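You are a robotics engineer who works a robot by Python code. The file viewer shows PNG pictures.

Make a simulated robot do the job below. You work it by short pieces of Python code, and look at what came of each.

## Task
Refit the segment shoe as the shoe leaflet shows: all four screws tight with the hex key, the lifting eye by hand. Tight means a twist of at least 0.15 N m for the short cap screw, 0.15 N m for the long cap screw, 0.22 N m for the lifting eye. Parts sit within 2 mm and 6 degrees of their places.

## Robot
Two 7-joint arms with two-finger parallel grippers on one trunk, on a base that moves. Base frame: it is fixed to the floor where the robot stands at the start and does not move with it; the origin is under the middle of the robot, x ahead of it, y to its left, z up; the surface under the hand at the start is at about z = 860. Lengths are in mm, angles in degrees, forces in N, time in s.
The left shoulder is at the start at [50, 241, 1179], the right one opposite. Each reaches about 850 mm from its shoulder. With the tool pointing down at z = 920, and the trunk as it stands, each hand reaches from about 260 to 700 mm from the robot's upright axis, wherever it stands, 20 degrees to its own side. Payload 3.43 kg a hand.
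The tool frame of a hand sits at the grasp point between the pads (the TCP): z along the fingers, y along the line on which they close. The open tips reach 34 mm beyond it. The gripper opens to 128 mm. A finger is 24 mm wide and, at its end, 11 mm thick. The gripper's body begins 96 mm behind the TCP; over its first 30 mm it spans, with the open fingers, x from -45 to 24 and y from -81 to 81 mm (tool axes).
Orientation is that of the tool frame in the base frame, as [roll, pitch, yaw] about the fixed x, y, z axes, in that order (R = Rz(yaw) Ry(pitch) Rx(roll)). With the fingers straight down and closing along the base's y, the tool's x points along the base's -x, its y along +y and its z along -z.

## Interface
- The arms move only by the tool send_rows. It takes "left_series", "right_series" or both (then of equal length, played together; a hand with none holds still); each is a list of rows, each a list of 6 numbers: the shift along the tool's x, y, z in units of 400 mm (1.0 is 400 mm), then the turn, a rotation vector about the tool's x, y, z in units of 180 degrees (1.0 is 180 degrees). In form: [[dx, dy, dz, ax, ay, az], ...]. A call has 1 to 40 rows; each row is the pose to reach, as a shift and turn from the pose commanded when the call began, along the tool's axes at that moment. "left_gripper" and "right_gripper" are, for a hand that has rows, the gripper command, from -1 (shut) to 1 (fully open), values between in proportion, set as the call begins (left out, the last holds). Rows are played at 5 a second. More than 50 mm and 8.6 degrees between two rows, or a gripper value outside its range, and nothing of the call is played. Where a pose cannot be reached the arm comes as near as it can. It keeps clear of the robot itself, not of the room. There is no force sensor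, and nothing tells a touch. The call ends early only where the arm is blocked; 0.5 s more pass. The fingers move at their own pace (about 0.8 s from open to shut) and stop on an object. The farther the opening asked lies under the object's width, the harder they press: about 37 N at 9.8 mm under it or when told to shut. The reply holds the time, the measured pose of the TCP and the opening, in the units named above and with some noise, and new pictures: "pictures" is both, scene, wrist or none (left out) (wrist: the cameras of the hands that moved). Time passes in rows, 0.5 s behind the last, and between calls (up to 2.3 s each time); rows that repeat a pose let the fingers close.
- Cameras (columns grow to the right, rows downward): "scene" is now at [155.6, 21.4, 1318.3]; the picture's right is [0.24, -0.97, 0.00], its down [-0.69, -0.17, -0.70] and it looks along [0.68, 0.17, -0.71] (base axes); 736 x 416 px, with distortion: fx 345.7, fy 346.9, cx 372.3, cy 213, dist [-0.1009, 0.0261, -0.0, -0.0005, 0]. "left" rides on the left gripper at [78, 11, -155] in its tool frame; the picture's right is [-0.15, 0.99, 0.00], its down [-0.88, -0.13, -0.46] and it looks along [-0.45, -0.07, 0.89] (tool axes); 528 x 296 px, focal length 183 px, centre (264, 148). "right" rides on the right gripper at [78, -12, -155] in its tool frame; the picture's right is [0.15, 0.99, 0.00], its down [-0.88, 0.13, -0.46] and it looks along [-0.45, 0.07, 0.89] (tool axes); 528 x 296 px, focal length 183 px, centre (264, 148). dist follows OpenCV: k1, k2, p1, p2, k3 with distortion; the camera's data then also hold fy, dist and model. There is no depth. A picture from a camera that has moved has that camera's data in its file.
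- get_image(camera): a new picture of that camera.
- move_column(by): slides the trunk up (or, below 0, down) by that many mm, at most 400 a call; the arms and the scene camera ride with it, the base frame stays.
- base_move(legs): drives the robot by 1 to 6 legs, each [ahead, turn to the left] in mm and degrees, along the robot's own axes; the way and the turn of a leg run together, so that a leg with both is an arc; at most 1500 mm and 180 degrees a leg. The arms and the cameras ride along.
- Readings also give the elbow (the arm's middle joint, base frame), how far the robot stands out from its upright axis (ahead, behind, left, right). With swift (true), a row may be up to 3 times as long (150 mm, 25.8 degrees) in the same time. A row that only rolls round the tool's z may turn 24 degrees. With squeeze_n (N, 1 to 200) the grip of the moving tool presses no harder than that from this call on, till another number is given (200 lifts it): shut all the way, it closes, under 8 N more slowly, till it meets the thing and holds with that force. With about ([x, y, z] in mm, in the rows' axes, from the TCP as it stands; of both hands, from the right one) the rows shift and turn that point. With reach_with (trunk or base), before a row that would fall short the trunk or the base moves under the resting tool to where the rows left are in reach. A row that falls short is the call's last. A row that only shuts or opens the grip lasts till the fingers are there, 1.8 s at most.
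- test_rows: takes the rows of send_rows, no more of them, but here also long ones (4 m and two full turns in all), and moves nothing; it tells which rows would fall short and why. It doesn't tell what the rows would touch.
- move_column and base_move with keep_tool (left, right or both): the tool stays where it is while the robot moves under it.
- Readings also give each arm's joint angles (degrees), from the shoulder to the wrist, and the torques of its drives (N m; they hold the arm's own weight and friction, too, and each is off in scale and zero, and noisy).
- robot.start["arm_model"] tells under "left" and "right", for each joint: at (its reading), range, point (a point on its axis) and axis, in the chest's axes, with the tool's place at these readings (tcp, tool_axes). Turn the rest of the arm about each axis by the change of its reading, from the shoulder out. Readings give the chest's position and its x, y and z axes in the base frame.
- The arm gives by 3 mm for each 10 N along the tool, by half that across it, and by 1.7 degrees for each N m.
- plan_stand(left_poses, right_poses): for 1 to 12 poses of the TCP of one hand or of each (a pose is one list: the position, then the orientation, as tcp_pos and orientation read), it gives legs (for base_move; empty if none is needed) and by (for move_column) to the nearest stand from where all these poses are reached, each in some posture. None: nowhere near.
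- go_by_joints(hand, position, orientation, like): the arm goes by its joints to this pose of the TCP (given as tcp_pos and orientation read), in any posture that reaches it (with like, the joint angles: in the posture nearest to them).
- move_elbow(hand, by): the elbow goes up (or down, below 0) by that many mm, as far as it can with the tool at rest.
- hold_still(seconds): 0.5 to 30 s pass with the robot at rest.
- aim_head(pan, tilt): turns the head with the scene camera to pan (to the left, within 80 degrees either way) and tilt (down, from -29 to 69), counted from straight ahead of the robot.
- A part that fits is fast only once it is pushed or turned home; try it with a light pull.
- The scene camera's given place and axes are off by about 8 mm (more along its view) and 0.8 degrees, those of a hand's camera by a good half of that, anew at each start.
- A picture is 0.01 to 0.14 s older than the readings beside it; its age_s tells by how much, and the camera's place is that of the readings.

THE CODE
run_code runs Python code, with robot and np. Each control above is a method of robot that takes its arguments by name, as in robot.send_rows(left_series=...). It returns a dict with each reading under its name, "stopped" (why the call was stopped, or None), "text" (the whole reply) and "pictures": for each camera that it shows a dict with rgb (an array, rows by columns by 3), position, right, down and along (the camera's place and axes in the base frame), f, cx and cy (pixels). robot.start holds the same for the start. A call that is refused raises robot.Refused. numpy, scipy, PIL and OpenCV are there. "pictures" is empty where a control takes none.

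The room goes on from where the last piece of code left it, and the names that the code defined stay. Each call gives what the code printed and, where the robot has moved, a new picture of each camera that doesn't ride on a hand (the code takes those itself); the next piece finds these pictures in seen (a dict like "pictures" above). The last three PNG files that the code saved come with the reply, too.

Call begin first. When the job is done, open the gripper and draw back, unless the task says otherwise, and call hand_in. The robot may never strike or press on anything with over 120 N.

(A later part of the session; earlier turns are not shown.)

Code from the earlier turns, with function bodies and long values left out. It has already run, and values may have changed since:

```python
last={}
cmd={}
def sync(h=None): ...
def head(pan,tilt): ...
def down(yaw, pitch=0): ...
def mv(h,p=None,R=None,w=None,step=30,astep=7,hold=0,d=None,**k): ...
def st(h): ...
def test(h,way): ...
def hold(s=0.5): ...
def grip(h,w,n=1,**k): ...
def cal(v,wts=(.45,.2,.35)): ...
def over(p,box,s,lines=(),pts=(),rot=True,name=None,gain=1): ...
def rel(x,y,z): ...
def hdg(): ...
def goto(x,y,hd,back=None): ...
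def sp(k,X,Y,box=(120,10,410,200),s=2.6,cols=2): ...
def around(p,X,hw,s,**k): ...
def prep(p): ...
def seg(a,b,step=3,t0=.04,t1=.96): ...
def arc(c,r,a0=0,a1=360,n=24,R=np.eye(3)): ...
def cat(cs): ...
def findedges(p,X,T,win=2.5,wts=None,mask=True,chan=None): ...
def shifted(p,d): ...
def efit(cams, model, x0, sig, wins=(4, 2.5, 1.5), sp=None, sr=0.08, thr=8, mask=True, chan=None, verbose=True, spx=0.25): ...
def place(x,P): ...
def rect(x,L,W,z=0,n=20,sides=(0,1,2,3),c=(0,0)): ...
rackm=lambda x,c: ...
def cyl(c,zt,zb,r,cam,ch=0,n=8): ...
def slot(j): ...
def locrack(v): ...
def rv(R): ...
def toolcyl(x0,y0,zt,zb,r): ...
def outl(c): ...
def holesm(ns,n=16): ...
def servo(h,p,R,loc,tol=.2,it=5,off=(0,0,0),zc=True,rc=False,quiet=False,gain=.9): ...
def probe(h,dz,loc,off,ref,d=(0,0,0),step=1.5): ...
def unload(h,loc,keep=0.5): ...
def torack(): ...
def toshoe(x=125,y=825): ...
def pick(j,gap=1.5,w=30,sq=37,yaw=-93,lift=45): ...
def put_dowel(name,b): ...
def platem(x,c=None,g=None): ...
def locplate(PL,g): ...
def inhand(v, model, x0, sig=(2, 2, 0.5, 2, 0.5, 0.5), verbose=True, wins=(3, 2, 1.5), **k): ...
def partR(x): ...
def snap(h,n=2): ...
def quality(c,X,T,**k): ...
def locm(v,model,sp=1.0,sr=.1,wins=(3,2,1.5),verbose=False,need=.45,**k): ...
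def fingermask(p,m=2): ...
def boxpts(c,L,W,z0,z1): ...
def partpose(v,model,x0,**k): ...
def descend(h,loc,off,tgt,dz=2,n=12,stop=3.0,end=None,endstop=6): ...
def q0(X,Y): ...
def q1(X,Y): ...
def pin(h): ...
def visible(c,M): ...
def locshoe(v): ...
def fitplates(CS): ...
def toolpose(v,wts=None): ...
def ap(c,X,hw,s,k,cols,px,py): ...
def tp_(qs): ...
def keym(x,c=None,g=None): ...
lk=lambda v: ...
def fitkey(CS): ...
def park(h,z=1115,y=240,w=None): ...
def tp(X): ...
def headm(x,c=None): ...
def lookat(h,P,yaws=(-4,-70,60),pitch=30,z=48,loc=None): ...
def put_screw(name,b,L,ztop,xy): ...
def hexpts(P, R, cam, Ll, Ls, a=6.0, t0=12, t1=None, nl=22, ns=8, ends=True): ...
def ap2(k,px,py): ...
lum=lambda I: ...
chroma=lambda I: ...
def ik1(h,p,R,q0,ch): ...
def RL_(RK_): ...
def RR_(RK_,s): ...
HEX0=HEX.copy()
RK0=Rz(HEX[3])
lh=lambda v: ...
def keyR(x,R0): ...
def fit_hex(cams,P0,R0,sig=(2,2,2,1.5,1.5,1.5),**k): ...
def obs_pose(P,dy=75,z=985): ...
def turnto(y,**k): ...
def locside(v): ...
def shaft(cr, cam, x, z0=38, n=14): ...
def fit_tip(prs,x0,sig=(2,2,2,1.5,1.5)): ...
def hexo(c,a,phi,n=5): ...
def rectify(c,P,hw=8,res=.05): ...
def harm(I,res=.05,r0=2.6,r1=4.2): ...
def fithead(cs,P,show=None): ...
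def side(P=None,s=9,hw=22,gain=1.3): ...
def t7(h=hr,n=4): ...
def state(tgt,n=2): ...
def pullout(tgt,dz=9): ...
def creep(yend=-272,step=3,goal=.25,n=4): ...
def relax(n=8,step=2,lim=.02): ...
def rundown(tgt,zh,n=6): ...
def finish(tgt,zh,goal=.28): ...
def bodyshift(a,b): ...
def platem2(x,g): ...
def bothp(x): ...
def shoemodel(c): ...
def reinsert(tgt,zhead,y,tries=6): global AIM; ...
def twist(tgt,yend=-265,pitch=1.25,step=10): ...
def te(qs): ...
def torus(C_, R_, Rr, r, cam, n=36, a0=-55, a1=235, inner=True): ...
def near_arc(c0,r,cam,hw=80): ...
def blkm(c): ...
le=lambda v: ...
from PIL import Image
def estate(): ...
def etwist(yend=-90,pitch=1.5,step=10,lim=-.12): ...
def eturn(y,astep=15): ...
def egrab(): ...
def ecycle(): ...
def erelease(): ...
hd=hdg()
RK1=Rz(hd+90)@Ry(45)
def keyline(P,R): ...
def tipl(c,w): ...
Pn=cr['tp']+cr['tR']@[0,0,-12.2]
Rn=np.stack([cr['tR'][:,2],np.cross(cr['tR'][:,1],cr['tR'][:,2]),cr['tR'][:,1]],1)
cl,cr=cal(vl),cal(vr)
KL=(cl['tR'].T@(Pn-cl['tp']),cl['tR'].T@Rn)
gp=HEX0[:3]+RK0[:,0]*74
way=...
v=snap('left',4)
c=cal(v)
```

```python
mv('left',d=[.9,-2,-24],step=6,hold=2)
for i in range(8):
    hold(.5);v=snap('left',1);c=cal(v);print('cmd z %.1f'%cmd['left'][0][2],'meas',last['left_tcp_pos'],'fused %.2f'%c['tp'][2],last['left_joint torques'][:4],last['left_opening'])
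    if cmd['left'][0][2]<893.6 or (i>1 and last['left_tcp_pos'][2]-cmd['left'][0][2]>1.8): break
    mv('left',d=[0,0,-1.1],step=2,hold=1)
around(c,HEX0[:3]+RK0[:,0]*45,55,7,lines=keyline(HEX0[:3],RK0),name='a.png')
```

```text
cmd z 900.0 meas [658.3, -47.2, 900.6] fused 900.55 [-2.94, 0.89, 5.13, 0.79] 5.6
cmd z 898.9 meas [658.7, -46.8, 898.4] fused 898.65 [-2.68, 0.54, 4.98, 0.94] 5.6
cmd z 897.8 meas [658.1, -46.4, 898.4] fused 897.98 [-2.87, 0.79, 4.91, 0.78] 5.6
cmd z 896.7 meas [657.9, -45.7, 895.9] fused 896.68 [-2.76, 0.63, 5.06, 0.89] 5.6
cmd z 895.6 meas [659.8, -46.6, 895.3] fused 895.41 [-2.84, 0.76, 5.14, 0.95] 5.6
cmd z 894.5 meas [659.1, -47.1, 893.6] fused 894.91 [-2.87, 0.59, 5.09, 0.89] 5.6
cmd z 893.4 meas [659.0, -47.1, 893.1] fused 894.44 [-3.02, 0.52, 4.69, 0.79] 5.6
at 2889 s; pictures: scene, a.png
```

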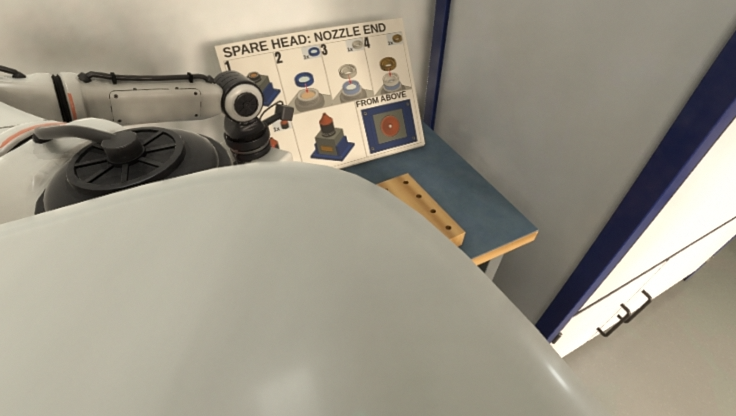

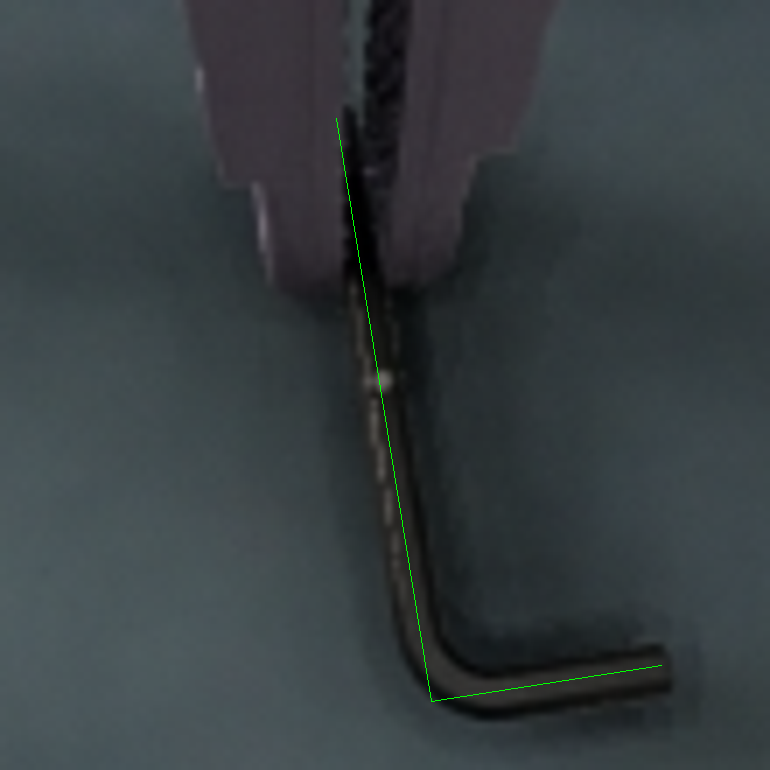

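```python
grip('left',14);hold(.5);grip('left',24);hold(.5)
v1=cal(snap('left',2))
mv('left',d=[0,0,15],step=5);mv('left',d=[0,0,45],step=15,hold=2);hold(.5)
v2=cal(snap('left',4))
Pf,Rf=fit_hex([v2],HEX0[:3],RK0,sig=(4,4,.1,.1,.1,4));print('key off its start place',Pf-HEX0[:3],rv(Rf@RK0.T))
a=around(v1,HEX0[:3]+RK0[:,0]*45,55,7,lines=keyline(HEX0[:3],RK0));b=around(v2,HEX0[:3]+RK0[:,0]*45,55,7,lines=keyline(HEX0[:3],RK0))
im=Image.new('RGB',(1540,770));im.paste(a,(0,0));im.paste(b,(770,0));im.save('a.png')
```

```text
fit [ 0.37  0.52  0.03 -0.   -0.03  0.59] sd [0.11 0.08 0.1  0.1  0.1  0.11] n 70 rms px 0.19
key off its start place [0.37 0.52 0.03] [0.03 0.02 0.59]
at 2895 s; pictures: scene, a.png
```

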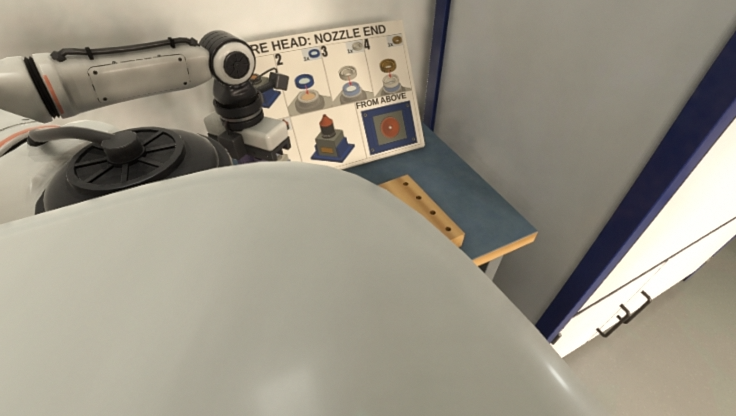

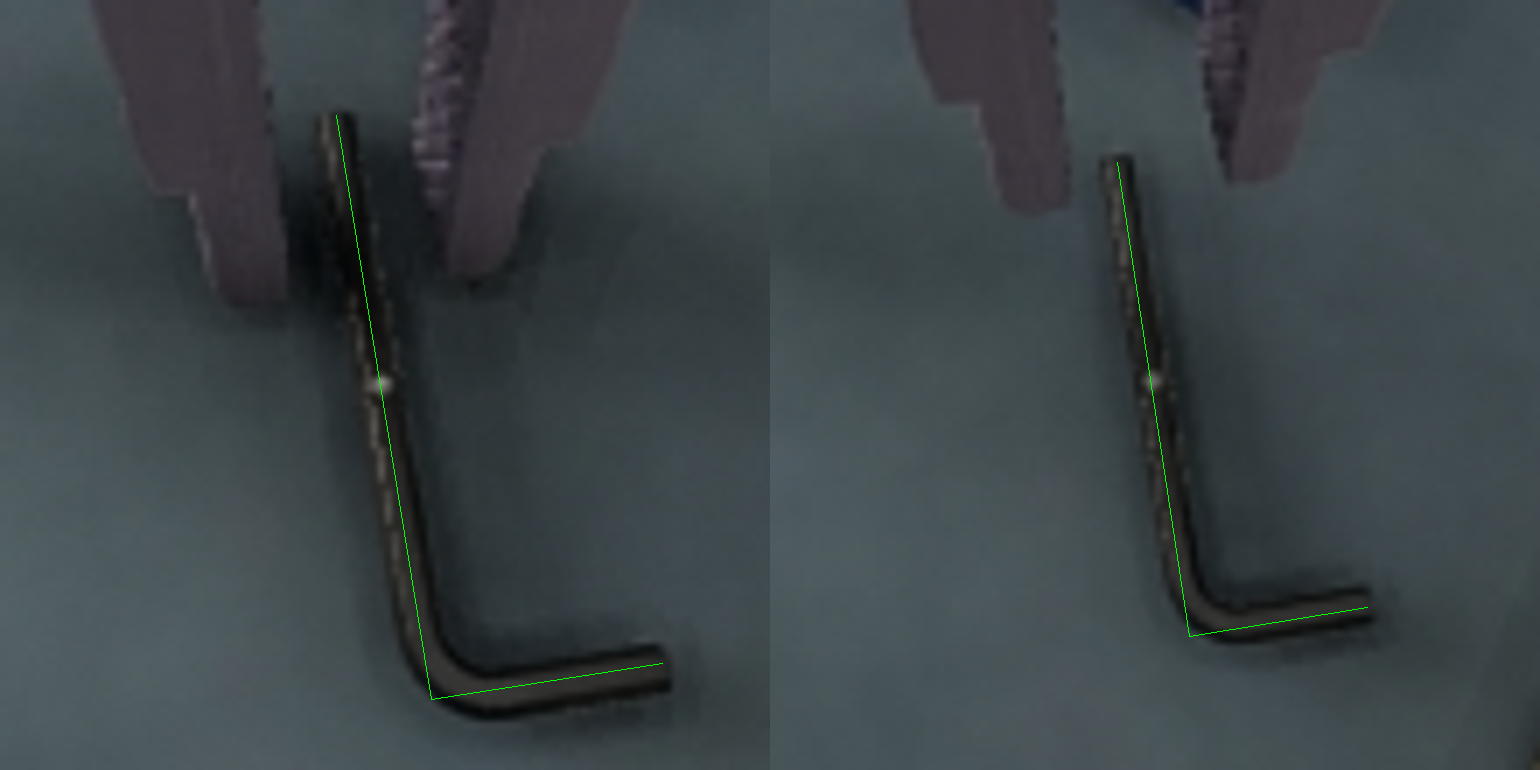

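```python
mv('left',[*gp[:2],1085],step=20)
for p,R in way[2::-1]: mv('left',p,R,step=25)
park('left',z=1125);grip('left',100,squeeze_n=200);grip('right',100)
goto(0,0,0);hold(.5);sync()
s0=robot.start['pictures']['scene'] if 'scene' in robot.start.get('pictures',{}) else None
print(robot.start.get('head pan, tilt'),robot.start.get('chest position'),last['chest position'])
pt=robot.start.get('head pan, tilt') or [14,45]
s1=head(*pt)
im=Image.new('RGB',(1472,1664))
if s0 is not None: im.paste(Image.fromarray(np.asarray(s0['rgb']).astype('uint8')).resize((1472,832),Image.LANCZOS),(0,0))
im.paste(Image.fromarray(np.asarray(s1['rgb']).astype('uint8')).resize((1472,832),Image.LANCZOS),(0,832));im.save('a.png')
```

```text
legs [[0.0, -35.3], [145.7, 0.0], [0.0, 128.6]]
base [2.7, -2.0, -0.9] t 2915.1
[14.0, 45.5] [0.6, -0.8, 1178.9] [2.5, -5.5, 1222.1]
at 2917 s; pictures: scene, a.png
```

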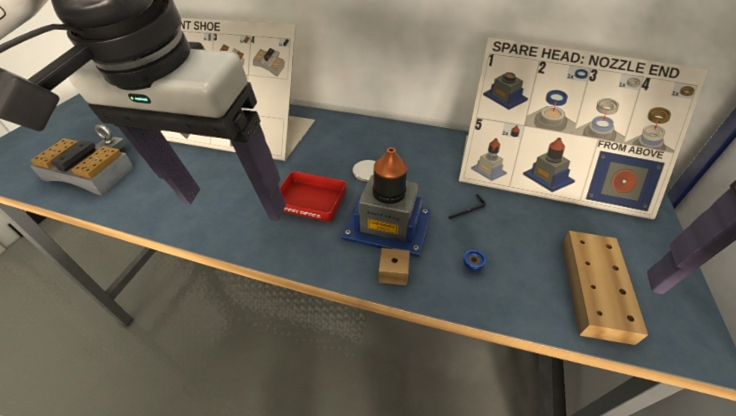

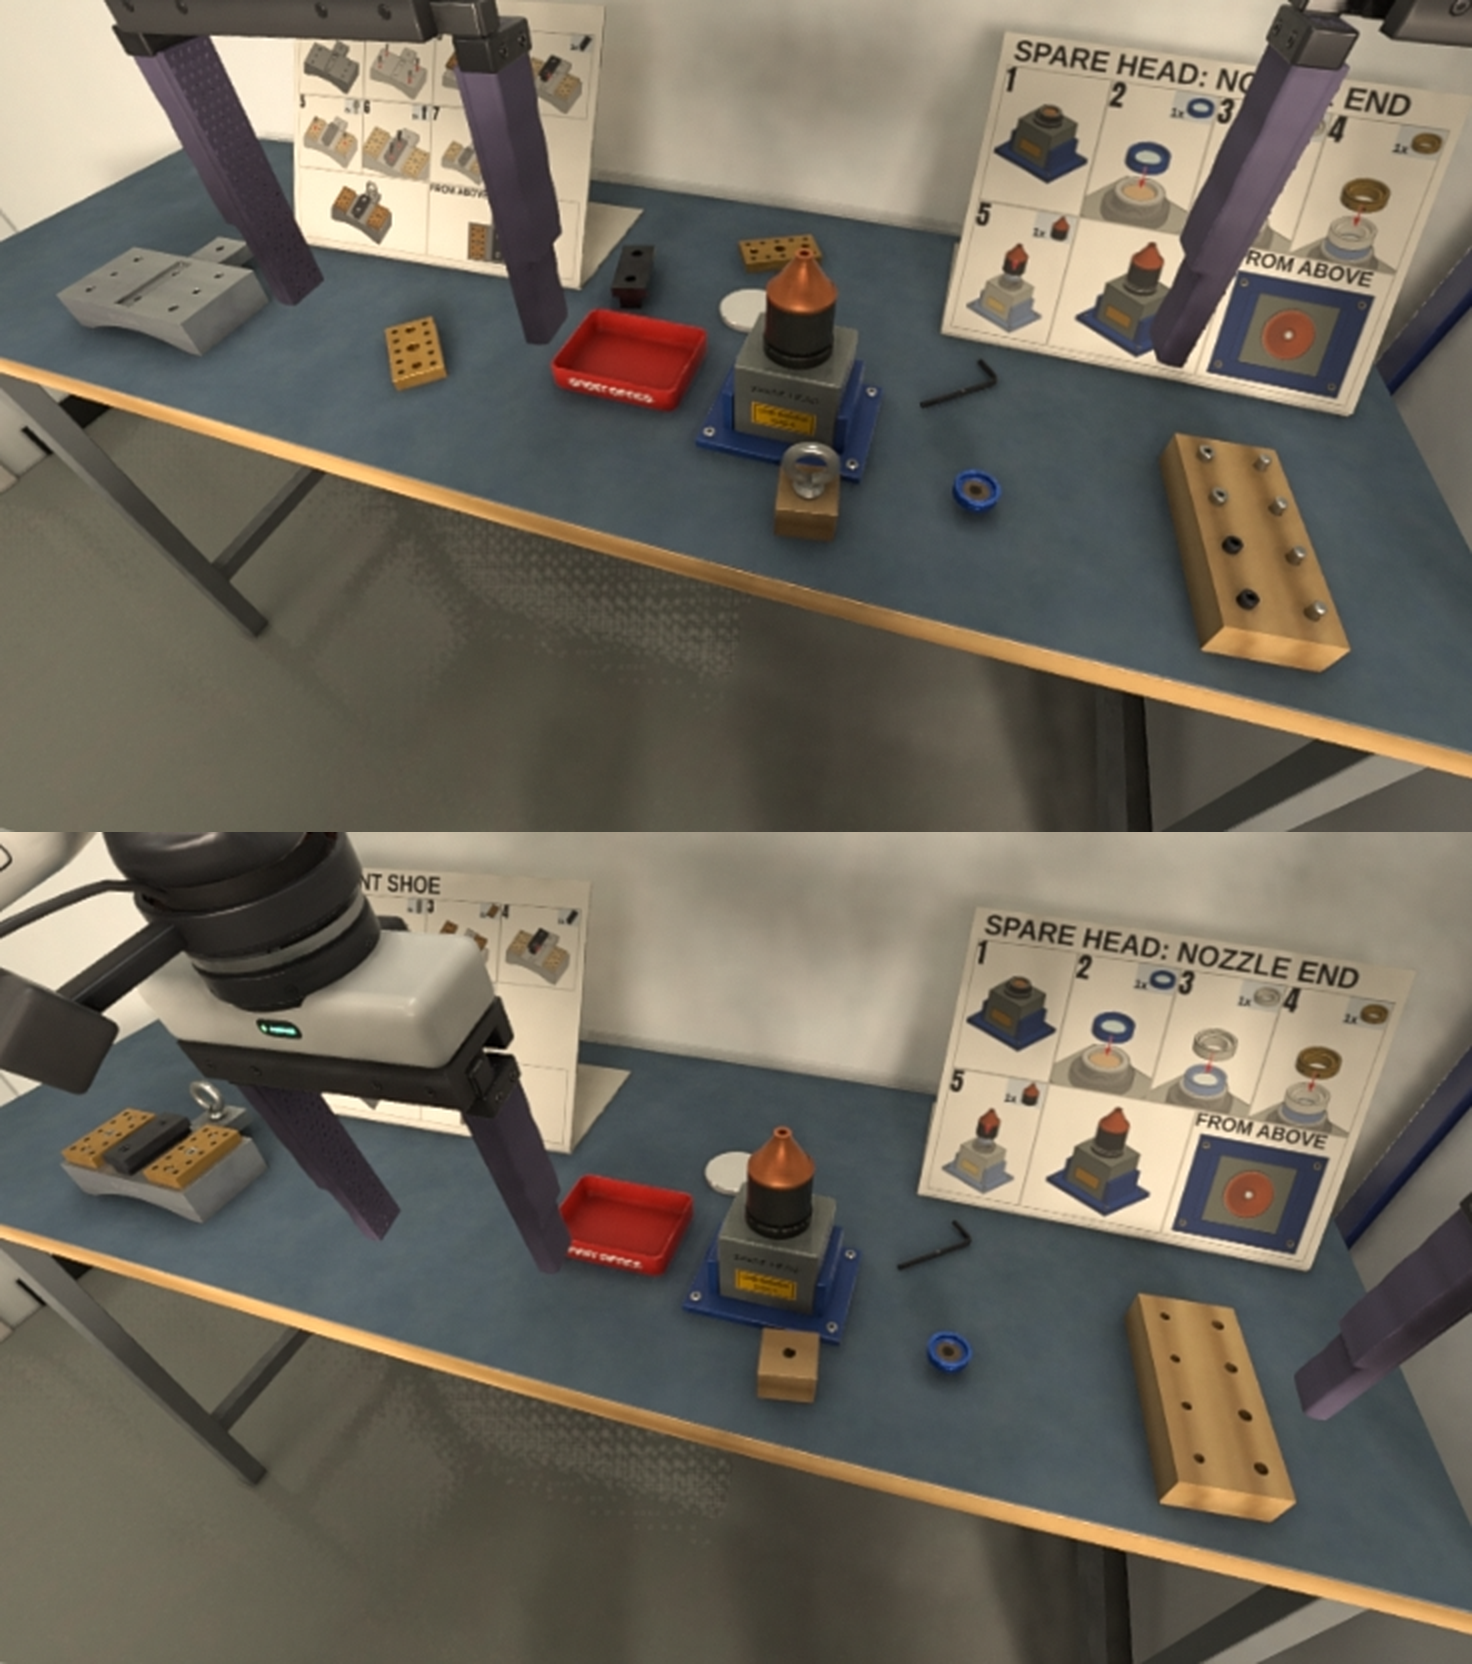

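Request:
hand_in()

```text
Handed in.
```

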